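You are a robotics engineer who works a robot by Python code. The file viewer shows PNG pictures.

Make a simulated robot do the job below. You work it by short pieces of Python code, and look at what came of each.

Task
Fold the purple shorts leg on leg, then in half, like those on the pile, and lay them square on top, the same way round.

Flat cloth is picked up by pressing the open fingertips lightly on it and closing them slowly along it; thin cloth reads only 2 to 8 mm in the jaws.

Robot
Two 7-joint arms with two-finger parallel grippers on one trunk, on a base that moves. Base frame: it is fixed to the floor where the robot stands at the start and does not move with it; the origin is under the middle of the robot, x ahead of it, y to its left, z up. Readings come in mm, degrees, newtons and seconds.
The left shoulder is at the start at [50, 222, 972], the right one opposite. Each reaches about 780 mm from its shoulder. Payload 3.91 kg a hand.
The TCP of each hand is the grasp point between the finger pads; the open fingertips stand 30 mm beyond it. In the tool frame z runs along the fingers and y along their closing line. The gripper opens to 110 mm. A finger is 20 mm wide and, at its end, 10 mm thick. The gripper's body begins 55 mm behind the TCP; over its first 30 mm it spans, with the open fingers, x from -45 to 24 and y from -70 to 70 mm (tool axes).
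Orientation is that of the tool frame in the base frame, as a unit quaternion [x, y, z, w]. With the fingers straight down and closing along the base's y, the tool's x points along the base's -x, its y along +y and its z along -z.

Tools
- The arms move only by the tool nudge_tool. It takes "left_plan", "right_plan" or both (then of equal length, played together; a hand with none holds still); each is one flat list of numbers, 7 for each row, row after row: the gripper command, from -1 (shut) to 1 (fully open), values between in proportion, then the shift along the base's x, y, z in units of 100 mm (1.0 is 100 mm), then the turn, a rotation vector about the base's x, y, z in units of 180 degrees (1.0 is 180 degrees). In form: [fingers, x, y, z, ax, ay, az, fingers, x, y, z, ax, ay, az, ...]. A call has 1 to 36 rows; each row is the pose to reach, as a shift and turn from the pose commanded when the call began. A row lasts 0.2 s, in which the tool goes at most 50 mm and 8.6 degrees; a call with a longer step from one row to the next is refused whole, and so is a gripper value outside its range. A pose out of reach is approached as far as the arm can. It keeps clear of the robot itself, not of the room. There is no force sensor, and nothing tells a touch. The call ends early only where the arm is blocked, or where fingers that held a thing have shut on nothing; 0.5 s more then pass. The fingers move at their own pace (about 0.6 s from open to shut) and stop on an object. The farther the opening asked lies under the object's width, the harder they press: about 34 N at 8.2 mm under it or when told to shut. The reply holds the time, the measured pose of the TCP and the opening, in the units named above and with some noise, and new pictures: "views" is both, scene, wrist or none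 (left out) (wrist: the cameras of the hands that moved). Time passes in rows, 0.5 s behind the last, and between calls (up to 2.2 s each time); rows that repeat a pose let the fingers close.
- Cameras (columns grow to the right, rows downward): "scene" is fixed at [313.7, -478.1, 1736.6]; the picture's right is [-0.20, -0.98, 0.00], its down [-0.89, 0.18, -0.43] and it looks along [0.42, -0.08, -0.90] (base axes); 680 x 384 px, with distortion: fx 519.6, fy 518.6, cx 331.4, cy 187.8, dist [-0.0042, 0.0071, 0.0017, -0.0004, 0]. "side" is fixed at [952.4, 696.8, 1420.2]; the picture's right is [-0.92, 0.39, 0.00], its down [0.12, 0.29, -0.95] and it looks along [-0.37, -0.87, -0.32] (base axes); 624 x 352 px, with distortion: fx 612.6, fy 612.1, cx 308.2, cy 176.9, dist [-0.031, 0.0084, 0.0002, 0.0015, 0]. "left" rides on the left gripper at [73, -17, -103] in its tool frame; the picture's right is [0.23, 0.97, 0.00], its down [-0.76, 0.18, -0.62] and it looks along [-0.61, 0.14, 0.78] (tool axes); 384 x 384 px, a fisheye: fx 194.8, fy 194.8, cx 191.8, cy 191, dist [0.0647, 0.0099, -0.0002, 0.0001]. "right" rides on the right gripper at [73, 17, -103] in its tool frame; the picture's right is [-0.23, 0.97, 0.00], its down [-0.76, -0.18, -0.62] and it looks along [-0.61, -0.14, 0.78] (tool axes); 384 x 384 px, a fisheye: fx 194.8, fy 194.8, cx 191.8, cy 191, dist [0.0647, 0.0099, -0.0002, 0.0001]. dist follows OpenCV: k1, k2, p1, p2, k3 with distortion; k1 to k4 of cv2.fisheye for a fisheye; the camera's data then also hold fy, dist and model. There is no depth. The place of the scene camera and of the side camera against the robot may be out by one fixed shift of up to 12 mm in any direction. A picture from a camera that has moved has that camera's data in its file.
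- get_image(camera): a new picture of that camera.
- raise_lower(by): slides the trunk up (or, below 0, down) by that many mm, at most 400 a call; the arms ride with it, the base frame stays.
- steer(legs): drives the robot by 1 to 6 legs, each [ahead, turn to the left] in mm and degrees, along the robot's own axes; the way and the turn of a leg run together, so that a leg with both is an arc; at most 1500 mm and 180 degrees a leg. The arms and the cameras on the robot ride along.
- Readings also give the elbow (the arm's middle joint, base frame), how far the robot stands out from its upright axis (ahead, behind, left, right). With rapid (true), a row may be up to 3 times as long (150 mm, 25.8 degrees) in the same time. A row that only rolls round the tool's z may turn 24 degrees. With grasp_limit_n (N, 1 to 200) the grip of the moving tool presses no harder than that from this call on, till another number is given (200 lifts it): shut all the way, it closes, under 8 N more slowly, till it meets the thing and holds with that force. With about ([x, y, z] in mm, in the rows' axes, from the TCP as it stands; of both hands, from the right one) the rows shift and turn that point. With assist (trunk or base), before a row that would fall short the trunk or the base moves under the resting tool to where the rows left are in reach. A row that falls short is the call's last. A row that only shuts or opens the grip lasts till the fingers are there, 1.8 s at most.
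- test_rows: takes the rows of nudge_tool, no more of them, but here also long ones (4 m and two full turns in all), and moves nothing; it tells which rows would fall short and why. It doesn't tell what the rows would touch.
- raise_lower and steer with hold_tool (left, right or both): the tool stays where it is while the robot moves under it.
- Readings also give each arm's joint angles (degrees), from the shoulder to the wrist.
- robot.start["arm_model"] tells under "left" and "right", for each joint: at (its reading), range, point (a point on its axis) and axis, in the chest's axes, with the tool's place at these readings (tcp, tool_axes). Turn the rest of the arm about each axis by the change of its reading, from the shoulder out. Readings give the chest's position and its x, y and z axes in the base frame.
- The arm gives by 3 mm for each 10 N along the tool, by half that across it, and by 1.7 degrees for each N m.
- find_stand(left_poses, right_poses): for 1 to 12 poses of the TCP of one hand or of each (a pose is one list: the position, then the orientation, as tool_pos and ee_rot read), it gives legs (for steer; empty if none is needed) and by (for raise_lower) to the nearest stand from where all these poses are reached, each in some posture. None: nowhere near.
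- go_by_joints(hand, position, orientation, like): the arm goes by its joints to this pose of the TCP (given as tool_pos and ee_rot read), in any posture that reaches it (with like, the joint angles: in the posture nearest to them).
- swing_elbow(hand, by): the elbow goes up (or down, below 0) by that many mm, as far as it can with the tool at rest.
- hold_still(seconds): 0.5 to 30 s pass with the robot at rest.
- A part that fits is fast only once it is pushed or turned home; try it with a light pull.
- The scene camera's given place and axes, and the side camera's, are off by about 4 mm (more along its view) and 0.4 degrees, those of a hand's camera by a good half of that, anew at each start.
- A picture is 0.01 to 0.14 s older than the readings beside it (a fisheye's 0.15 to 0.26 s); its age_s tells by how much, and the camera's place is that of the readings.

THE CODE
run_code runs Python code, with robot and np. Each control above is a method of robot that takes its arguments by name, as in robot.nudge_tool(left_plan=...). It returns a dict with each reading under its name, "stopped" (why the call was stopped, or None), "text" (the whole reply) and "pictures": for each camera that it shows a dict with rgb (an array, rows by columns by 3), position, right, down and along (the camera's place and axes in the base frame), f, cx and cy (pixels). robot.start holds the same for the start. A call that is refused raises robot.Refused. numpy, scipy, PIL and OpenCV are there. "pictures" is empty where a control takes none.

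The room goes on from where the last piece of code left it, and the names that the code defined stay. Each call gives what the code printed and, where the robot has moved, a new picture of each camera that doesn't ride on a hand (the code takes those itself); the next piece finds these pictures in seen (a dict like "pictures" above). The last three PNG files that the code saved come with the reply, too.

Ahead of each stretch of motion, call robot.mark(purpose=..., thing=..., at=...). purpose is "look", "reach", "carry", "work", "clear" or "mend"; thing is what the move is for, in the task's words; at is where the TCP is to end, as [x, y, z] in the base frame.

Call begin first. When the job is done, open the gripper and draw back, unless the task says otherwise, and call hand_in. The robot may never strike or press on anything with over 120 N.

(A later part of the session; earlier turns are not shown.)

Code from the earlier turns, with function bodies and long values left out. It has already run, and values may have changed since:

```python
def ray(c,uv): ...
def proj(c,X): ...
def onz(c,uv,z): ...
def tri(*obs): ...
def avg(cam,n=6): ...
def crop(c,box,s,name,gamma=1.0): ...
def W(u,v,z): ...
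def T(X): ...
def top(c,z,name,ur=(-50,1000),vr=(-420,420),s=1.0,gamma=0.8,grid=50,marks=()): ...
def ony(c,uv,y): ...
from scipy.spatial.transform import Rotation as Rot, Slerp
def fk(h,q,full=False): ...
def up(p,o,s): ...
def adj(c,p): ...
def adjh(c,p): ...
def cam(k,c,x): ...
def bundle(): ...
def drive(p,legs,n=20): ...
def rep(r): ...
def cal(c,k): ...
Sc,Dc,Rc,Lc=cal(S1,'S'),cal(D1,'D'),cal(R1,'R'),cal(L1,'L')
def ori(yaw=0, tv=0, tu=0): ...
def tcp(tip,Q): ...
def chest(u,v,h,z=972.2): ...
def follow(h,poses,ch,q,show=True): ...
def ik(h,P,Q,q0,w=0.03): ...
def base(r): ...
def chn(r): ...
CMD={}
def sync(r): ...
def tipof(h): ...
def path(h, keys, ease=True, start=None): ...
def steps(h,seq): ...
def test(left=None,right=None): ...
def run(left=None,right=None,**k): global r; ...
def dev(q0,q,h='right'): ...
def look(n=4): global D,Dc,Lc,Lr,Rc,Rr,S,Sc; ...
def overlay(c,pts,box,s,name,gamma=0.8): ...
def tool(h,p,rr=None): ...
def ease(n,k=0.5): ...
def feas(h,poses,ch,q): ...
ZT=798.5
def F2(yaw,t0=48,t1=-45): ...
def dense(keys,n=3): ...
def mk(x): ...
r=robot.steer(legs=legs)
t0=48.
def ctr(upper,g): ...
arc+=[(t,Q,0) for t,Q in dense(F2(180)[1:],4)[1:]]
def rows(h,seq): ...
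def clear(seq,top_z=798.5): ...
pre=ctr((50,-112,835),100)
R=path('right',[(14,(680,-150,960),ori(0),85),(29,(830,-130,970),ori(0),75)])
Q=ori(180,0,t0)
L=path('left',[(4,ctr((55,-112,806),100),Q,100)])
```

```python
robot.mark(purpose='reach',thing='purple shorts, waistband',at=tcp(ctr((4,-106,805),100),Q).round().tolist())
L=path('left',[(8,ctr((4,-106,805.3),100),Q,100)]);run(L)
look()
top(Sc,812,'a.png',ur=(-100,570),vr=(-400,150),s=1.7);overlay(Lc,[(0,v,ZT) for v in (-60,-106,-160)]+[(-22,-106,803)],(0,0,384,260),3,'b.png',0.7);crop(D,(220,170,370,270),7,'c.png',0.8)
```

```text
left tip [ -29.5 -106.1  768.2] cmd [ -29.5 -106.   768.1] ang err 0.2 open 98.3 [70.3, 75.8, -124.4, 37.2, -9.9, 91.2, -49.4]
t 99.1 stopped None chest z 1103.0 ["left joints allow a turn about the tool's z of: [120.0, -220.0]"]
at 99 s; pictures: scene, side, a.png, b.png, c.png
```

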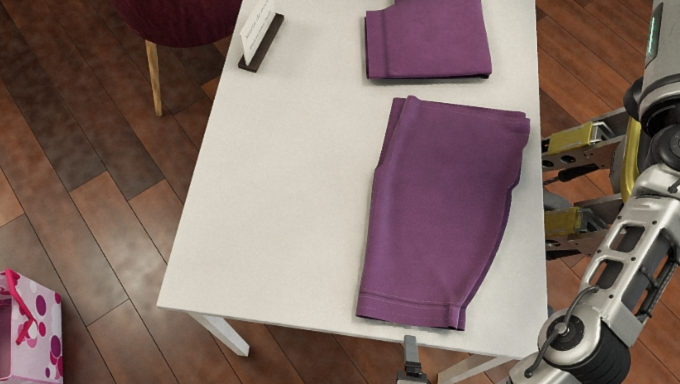

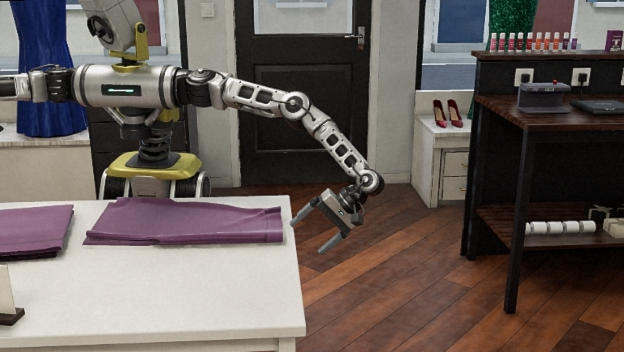

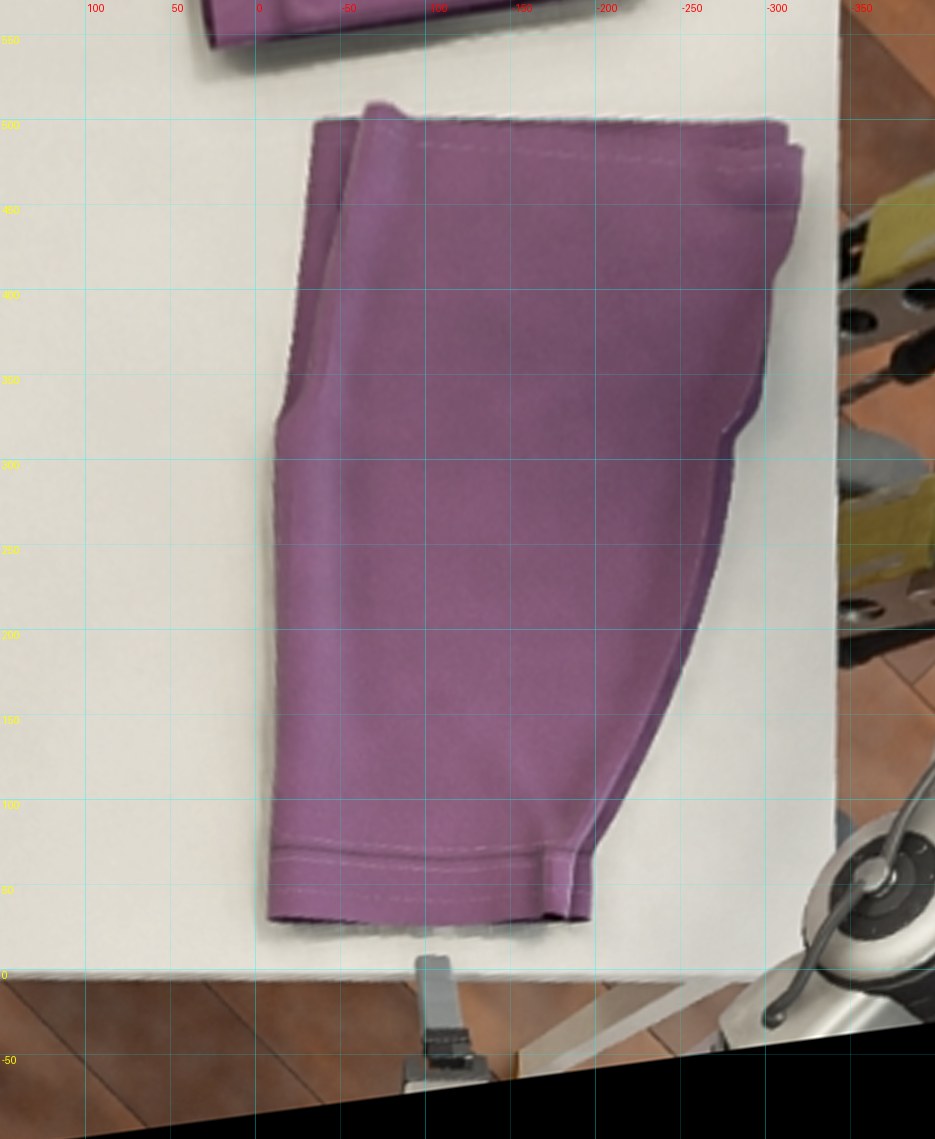

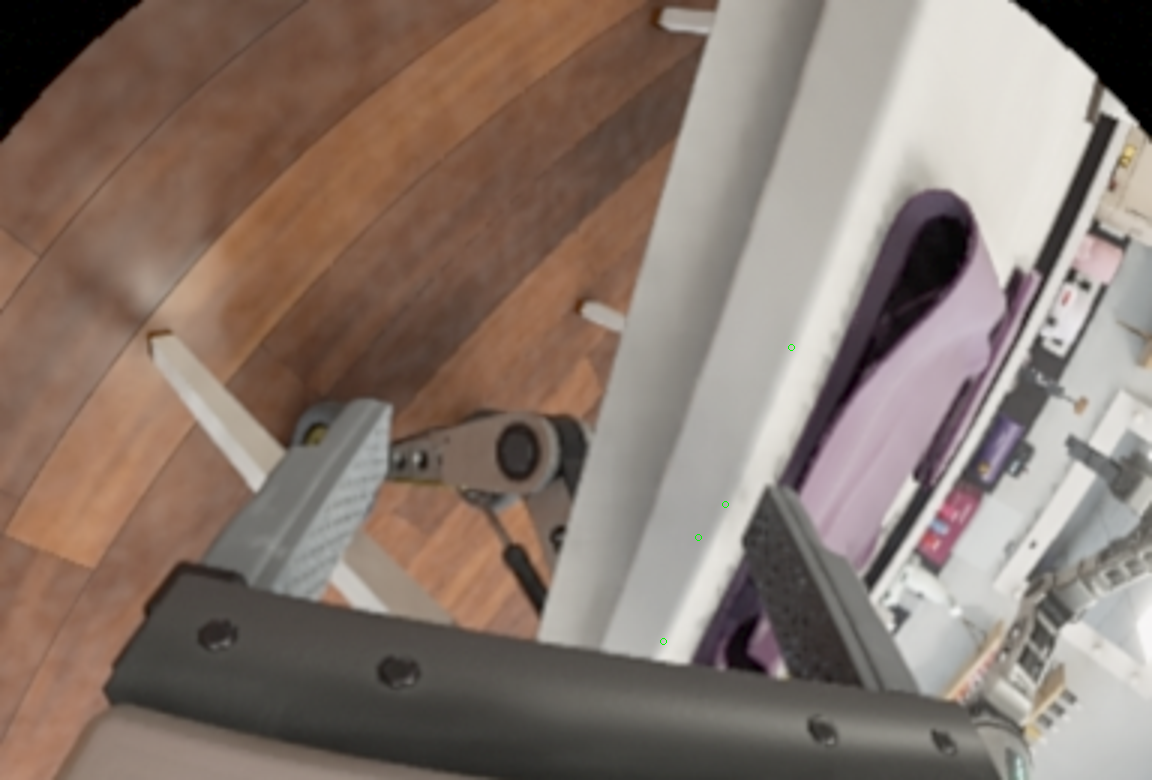

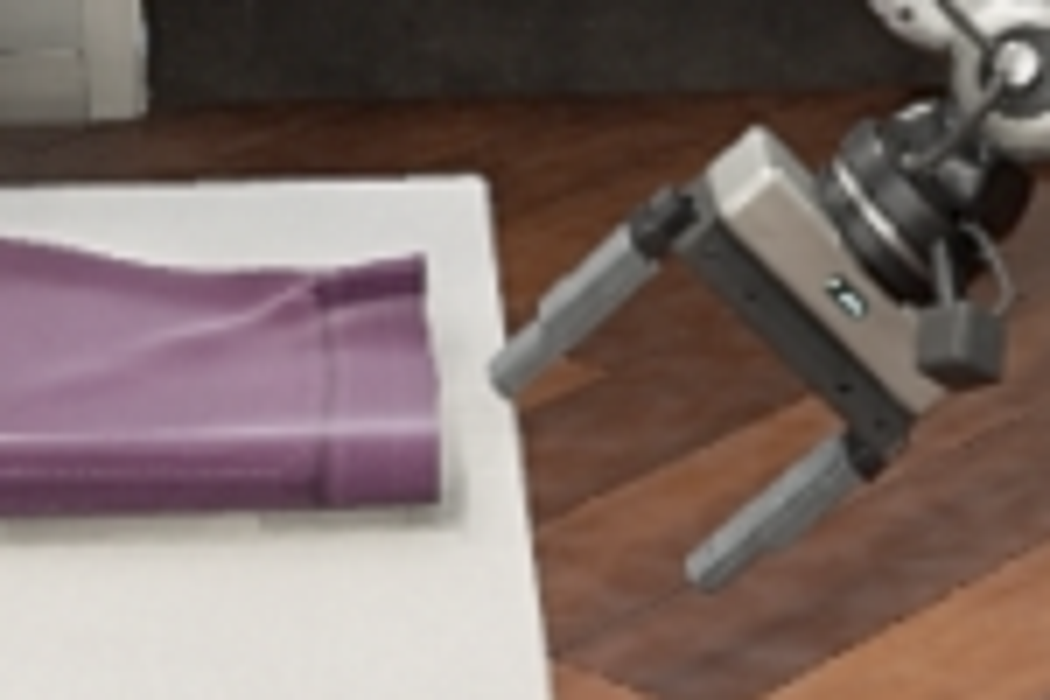

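```python
robot.mark(purpose='mend',thing='purple shorts, waistband',at=tcp(ctr((4,-106,800),110),Q).round().tolist())
L=path('left',[(2,ctr((8,-107,826),104),Q,104),(5,ctr((54,-110,828),110),Q,110),(8,ctr((59,-110,800),110),Q,110)],ease=False)
print(clear(L));run(L)
L=path('left',[(5,ctr((39,-108,800),110),Q,110)]);run(L)
look()
top(Sc,812,'a.png',ur=(-100,570),vr=(-400,150),s=1.7);crop(Lr,(0,0,384,260),3,'b.png',0.7);crop(D,(220,170,370,270),7,'c.png',0.8)
```

```text
[20, 28, 28, 29, 20, 17, 15, 2]
left tip [  22.4 -109.7  764.7] cmd [  22.2 -110.   759.1] ang err 1.0 open 110.0 [76.5, 82.9, -122.3, 57.9, -17.4, 79.0, -42.4]
t 101.0 stopped None chest z 1103.4 ["left joints allow a turn about the tool's z of: [130.0, -210.0]"]
left tip [   5.5 -107.3  764.5] cmd [   2.2 -108.   759.1] ang err 1.3 open 110.0 [73.6, 80.3, -122.3, 50.6, -14.3, 83.5, -45.5]
t 102.2 stopped None chest z 1103.1 ["left joints allow a turn about the tool's z of: [130.0, -220.0]"]
at 102 s; pictures: scene, side, a.png, b.png, c.png
```

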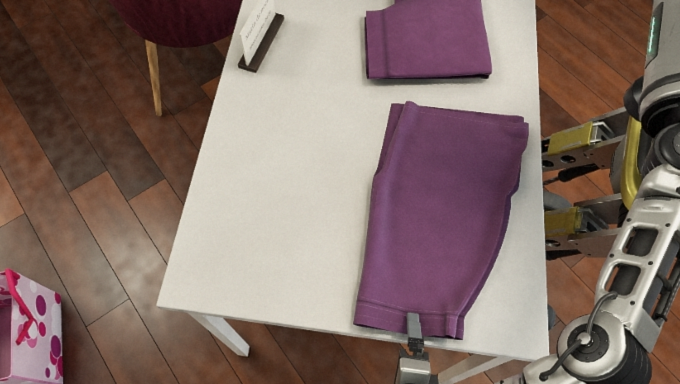

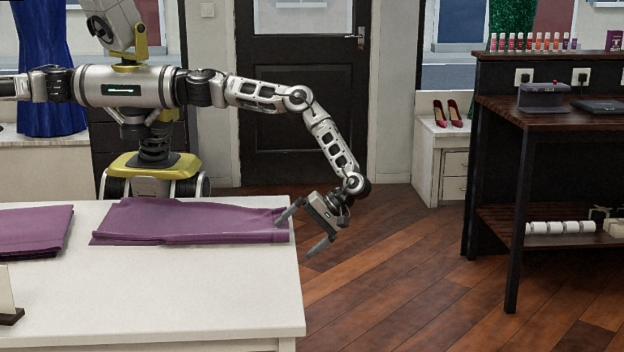

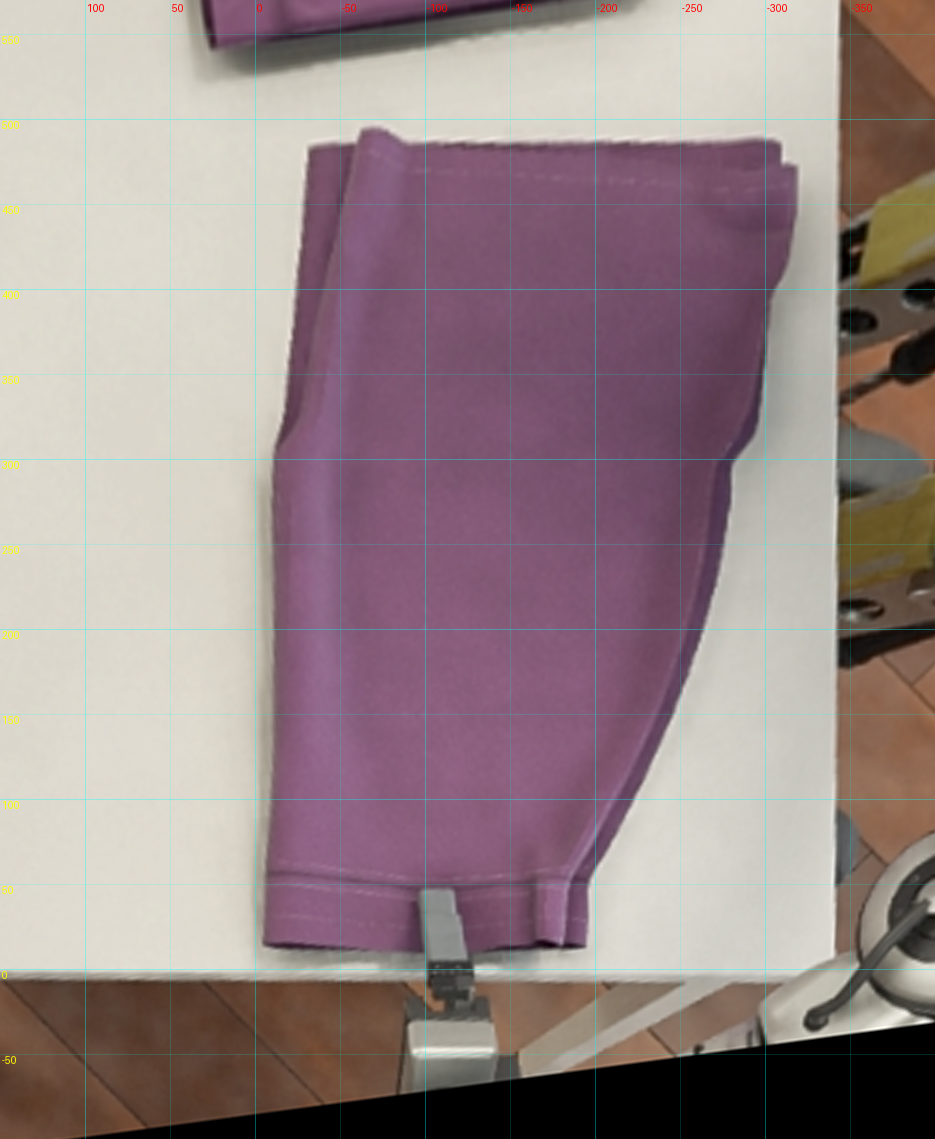

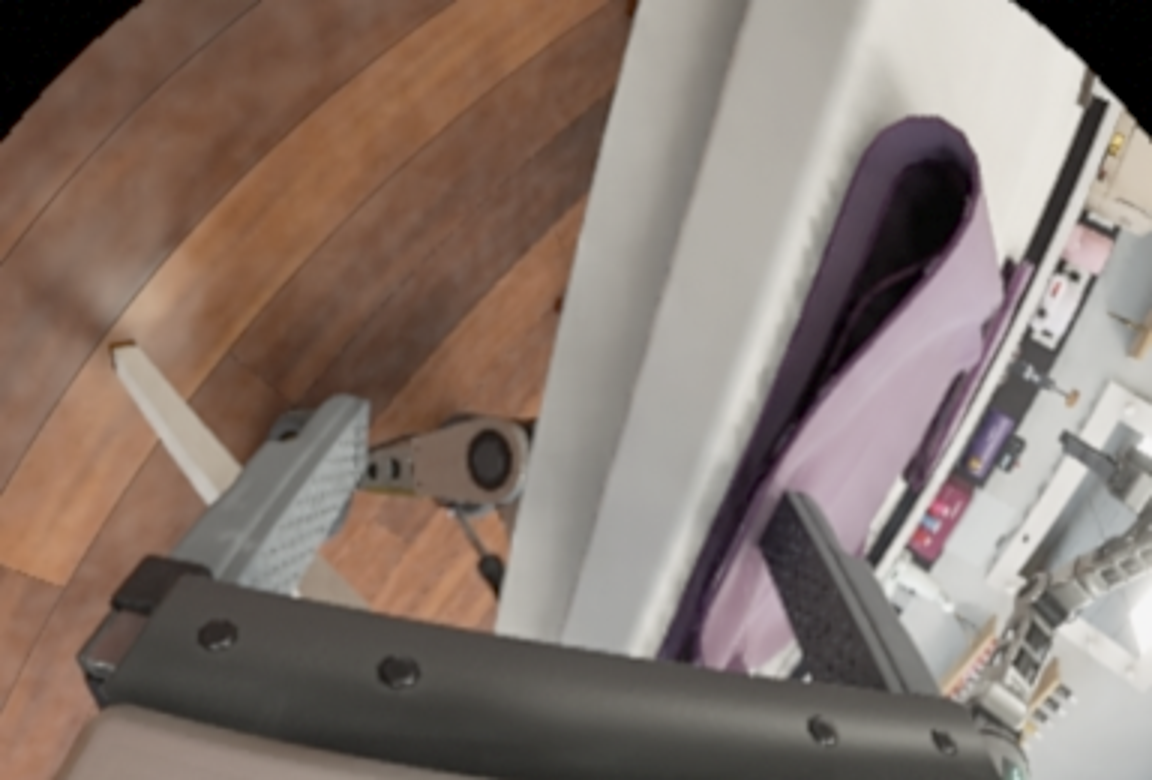

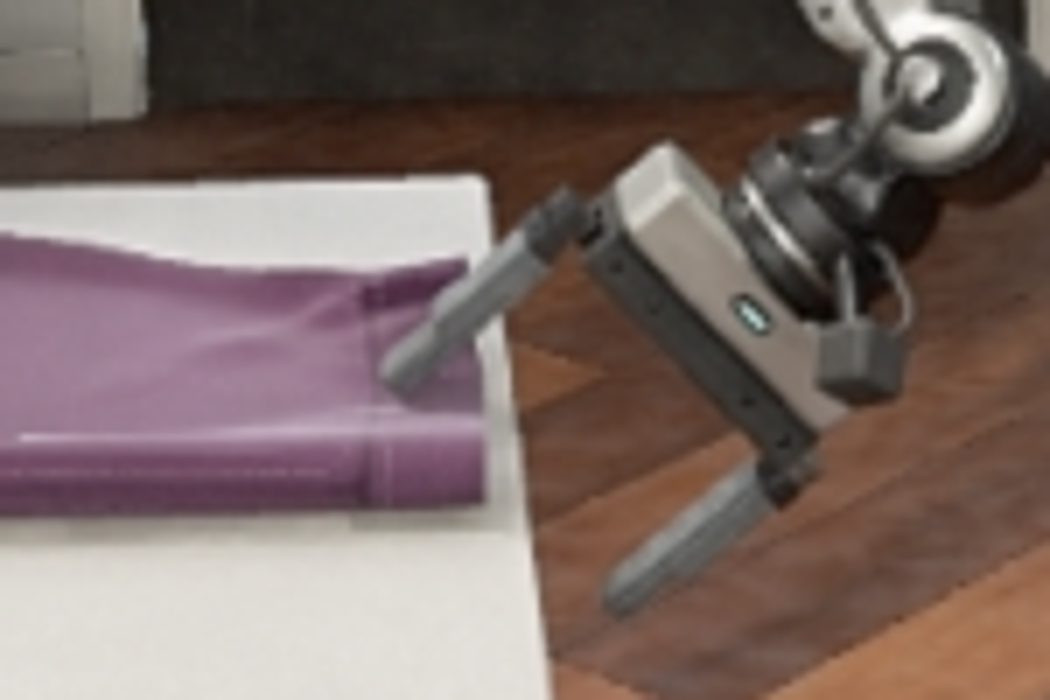

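```python
robot.mark(purpose='reach',thing='purple shorts, waistband',at=tcp(ctr((2,-106,806),8),Q).round().tolist())
L=[]
for s in ease(8):
    g=110-40*s;L.append((ctr((39-37*s,-108+2*s,800),g),Q,g))
print(clear(L));run(L)
look()
top(Sc,812,'a.png',ur=(-100,570),vr=(-400,150),s=1.7);overlay(Lc,[(0,v,ZT) for v in (-60,-106,-160)]+[(-25,-106,803)],(0,0,384,260),3,'b.png',0.7);crop(D,(220,170,370,270),7,'c.png',0.8)
print('upper pad tip',T(tool('left',[0,r['left_opening']/2,30])),T(tool('left',[0,-r['left_opening']/2,30])))
```

```text
[2, 2, 2, 2, 2, 2, 2, 2]
left tip [ -18.9 -105.4  778.7] cmd [ -21.4 -106.   774. ] ang err 1.3 open 71.6 [72.1, 78.3, -121.6, 41.8, -12.9, 90.3, -47.3]
t 104.2 stopped None chest z 1103.0 ["left joints allow a turn about the tool's z of: [130.0, -220.0]"]
upper pad tip [   4.5 -105.6  805.9] [ -42.2 -105.1  751.6]
at 104 s; pictures: scene, side, a.png, b.png, c.png
```

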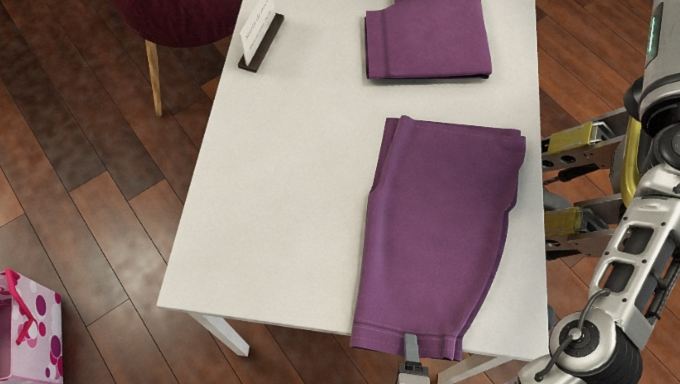

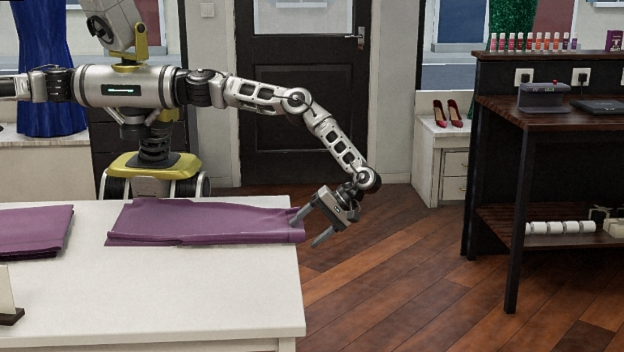

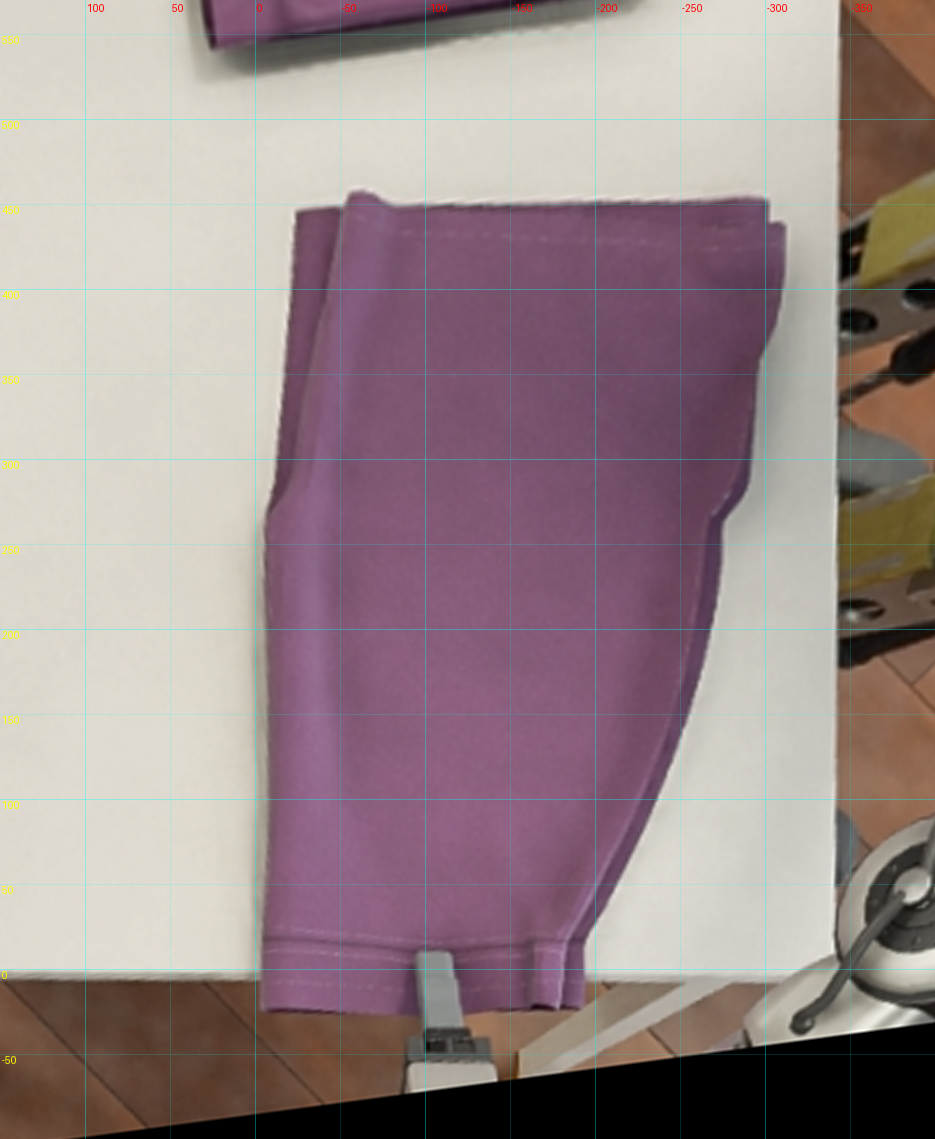

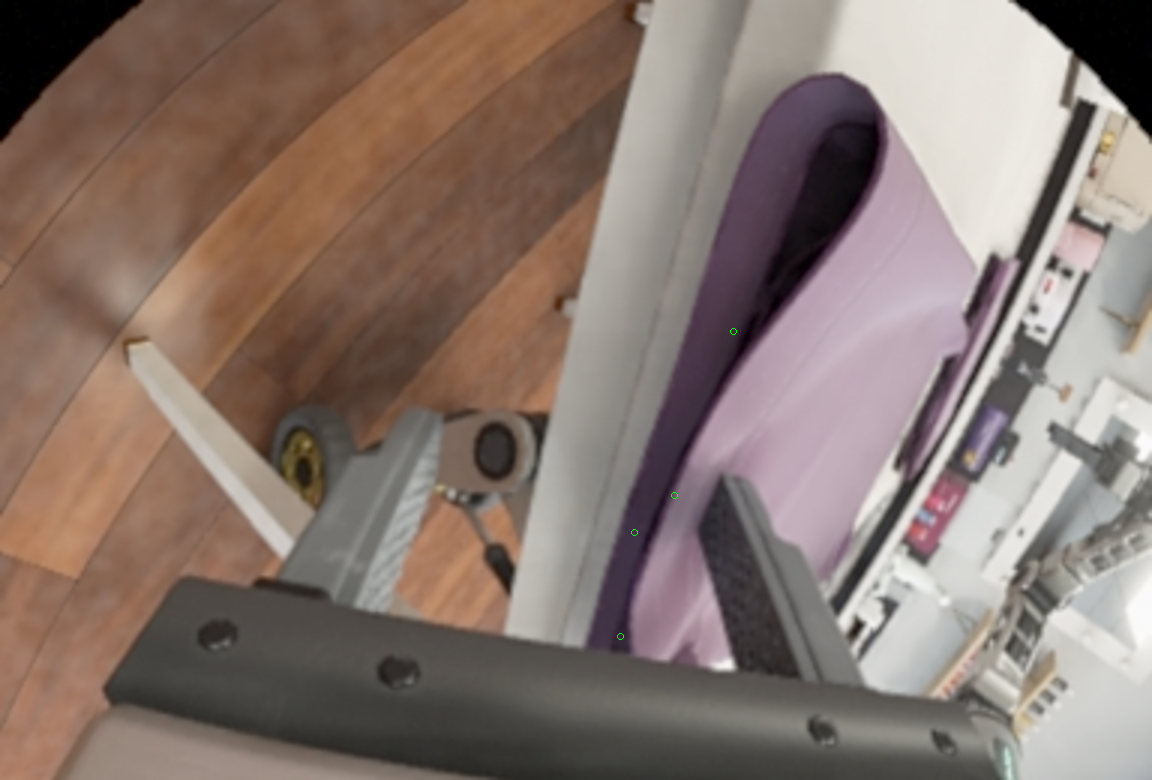

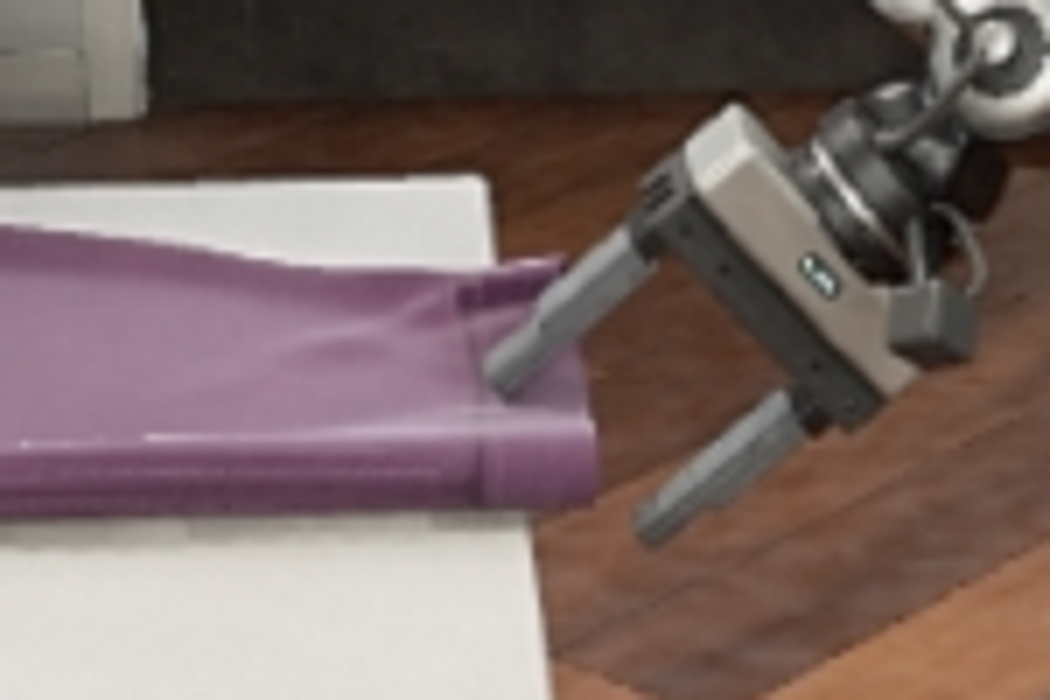

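```python
gs=[60,48,37,26,16,0,0,0];zs=[802,804,805.5,806.5,807,807.5,807.5,807.5]
L=[(ctr((1.5,-106,z),max(g,7)),Q,g) for g,z in zip(gs,zs)]
run(L);look()
crop(Lr,(60,0,384,260),3,'b.png',0.7);crop(D,(220,170,370,270),7,'c.png',0.8)
```

```text
left tip [  -2.  -106.1  805.8] cmd [-8.000e-01 -1.060e+02  8.049e+02] ang err 0.2 open 6.2 [82.0, 86.3, -118.0, 56.1, -25.4, 85.9, -37.0]
t 105.9 stopped None chest z 1103.0 ["left joints allow a turn about the tool's z of: [130.0, -210.0]"]
at 106 s; pictures: scene, side, b.png, c.png
```

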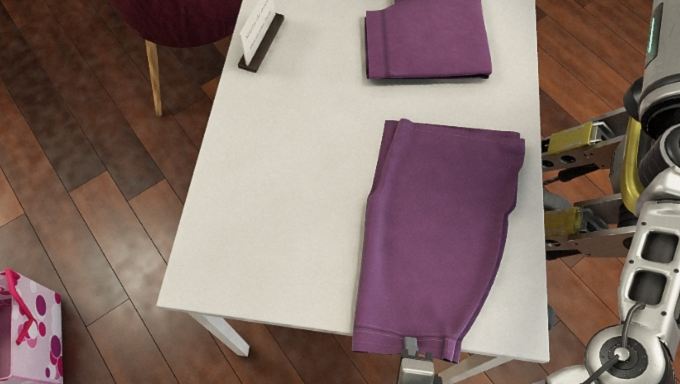

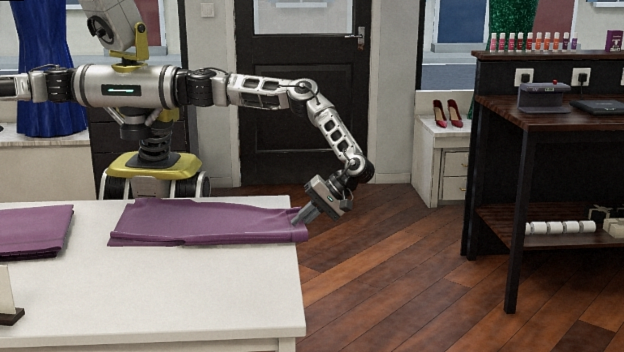

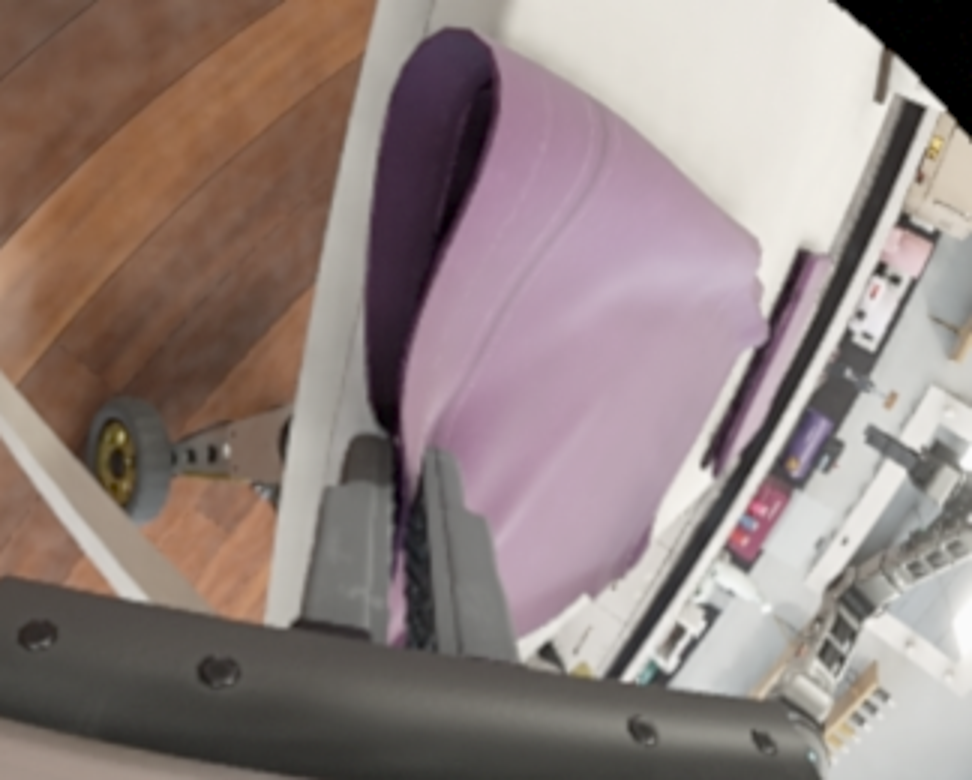

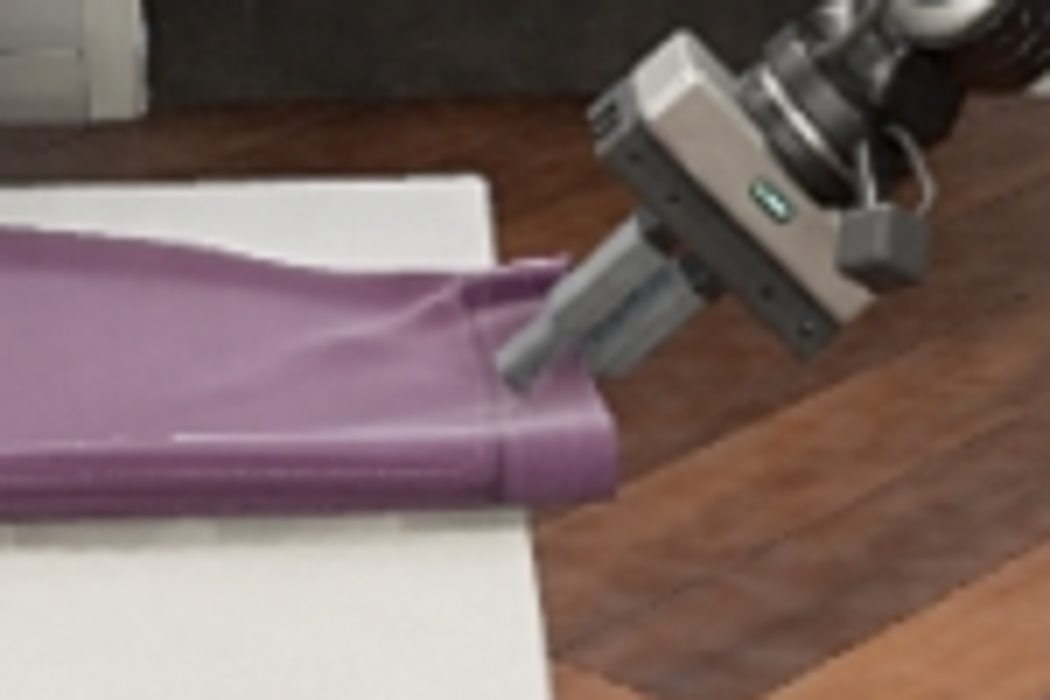

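```python
def arc2(ph,cu=236,rad=237,v=-106):
    p=np.radians(ph);sc=1-0.075*np.sin(min(p,np.pi/2))**1.0
    tu=np.interp(ph,[0,25,55,90,135,180],[48,47,32,0,-36,-45])
    return ((cu-rad*sc*np.cos(p),v,805+rad*sc*np.sin(p)+20*max(0,(ph-90)/90)),ori(180,0,tu),0)
Lup=[arc2(100*s) for s in ease(17)]
Ldn=[arc2(100+80*s) for s in ease(14)]
test(Lup+Ldn);print(Lup[-1][0],Ldn[-1][0])
```

```text
{'left': (np.float64(31.4), np.float64(6.5))}
every row is in reach
(np.float64(274.0680217490328), -106, np.float64(1023.1167018763235)) (np.float64(455.225), -106, np.float64(825.0))
at 106 s; pictures: scene, side
```

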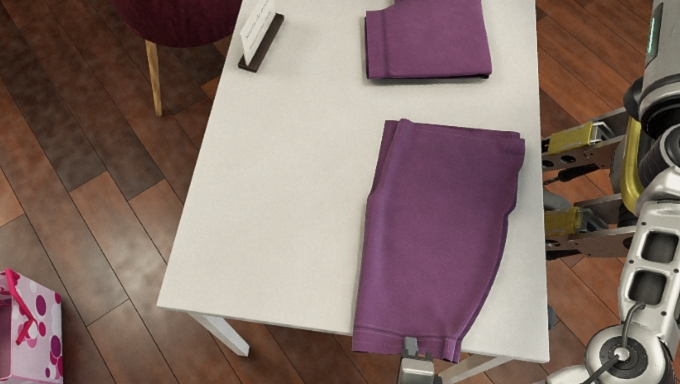

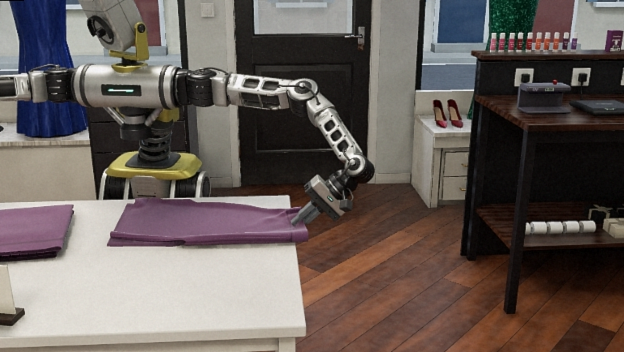

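```python
robot.mark(purpose='work',thing='purple shorts, fold in half',at=tcp(Ldn[-1][0],Ldn[-1][1]).round().tolist())
run(Lup);look()
top(Sc,806,'a.png',ur=(-100,570),vr=(-400,150),s=1.7);crop(Lr,(0,0,384,260),3,'b.png',0.7);crop(D,(60,100,320,280),4,'c.png',0.8)
```

```text
left tip [ 274.2 -106.  1022.9] cmd [ 274.1 -106.  1023.1] ang err 0.1 open 5.0 [113.5, 55.3, -91.1, 113.1, -72.9, 108.8, 71.2]
t 109.7 stopped None chest z 1103.9 ["left joints allow a turn about the tool's z of: [240.0, -100.0]"]
at 111 s; pictures: scene, side, a.png, b.png, c.png
```

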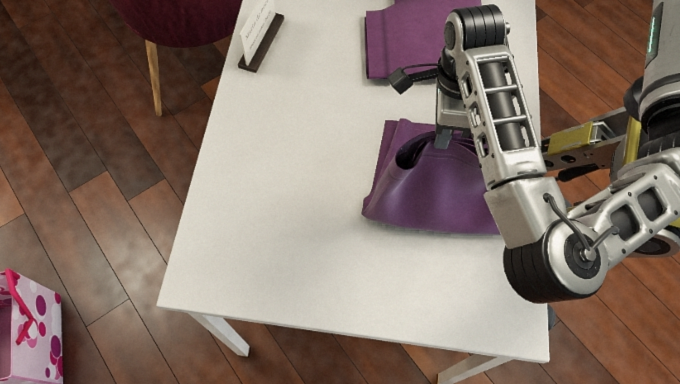

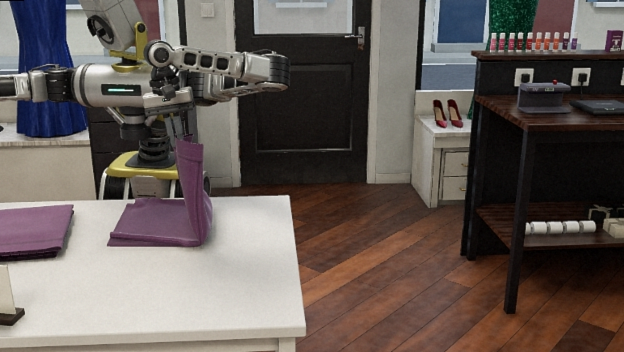

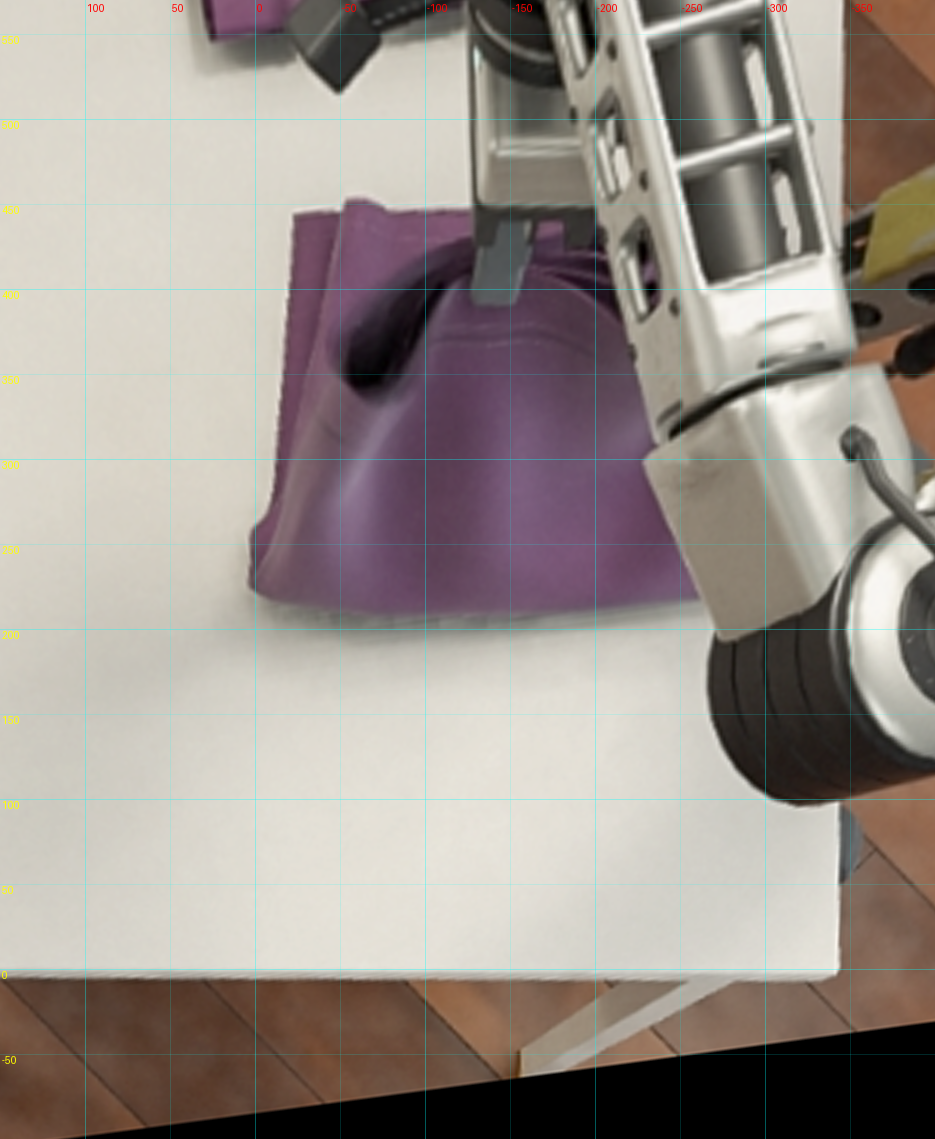

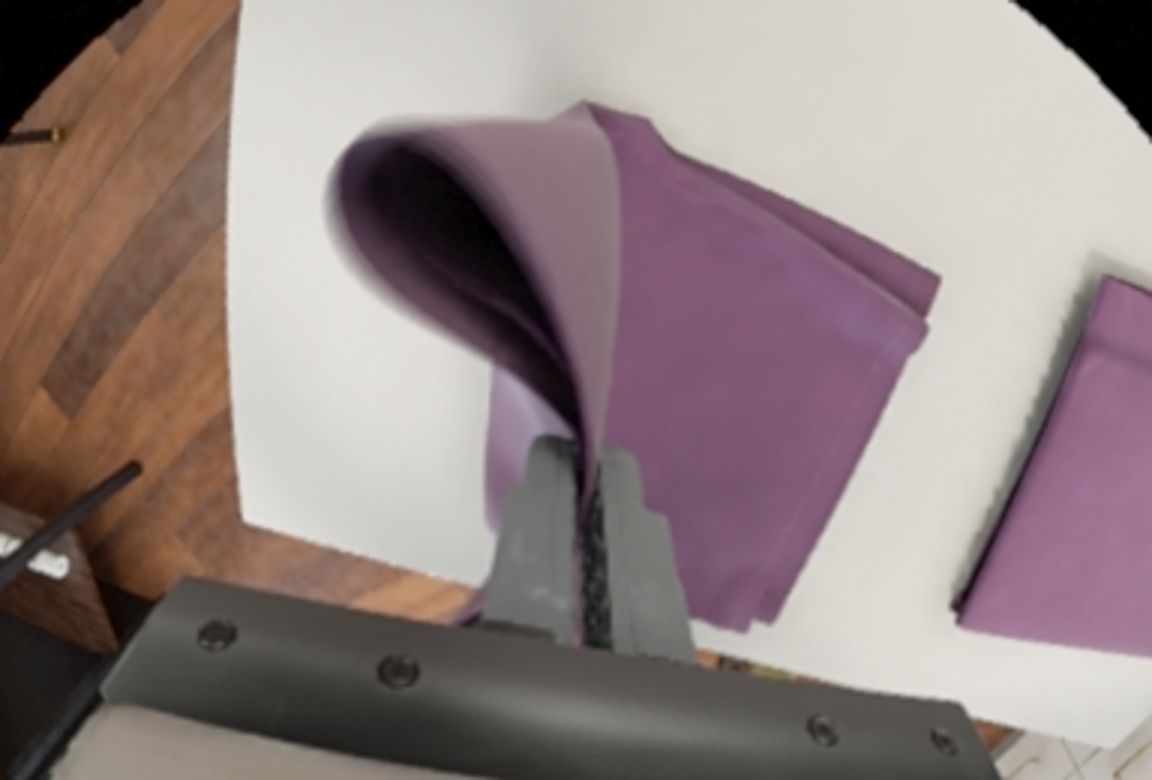

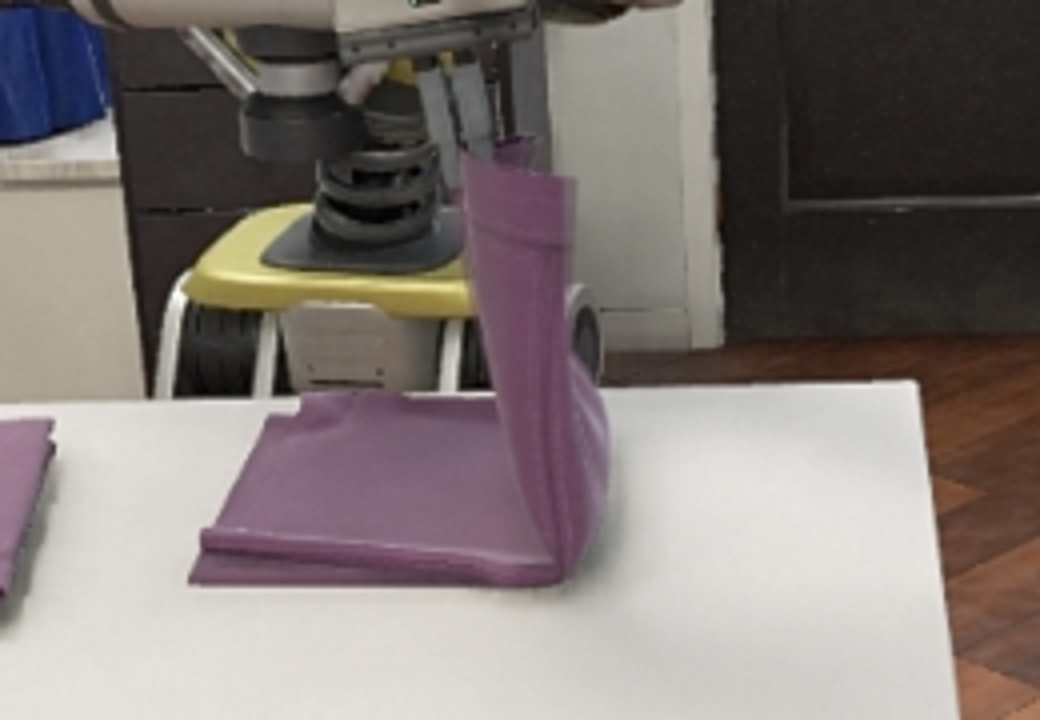

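```python
Ldn=[]
for s in ease(14):
    t,Q_,g=arc2(100+80*s);Ldn.append(((t[0]-3*s,t[1]+2*s,t[2]),Q_,g))
run(Ldn);look()
top(Sc,818,'a.png',ur=(150,620),vr=(-400,150),s=2);crop(Lr,(0,0,384,260),3,'b.png',0.7);crop(D,(40,150,240,280),6,'c.png',0.8)
```

```text
left tip [ 452.1 -104.3  824.7] cmd [ 452.2 -104.   825. ] ang err 0.1 open 5.0 [96.9, -10.4, -127.3, 68.0, -72.4, 102.6, 82.5]
t 114.4 stopped None chest z 1103.1 ["left joints allow a turn about the tool's z of: [250.0, -90.0]"]
at 114 s; pictures: scene, side, a.png, b.png, c.png
```

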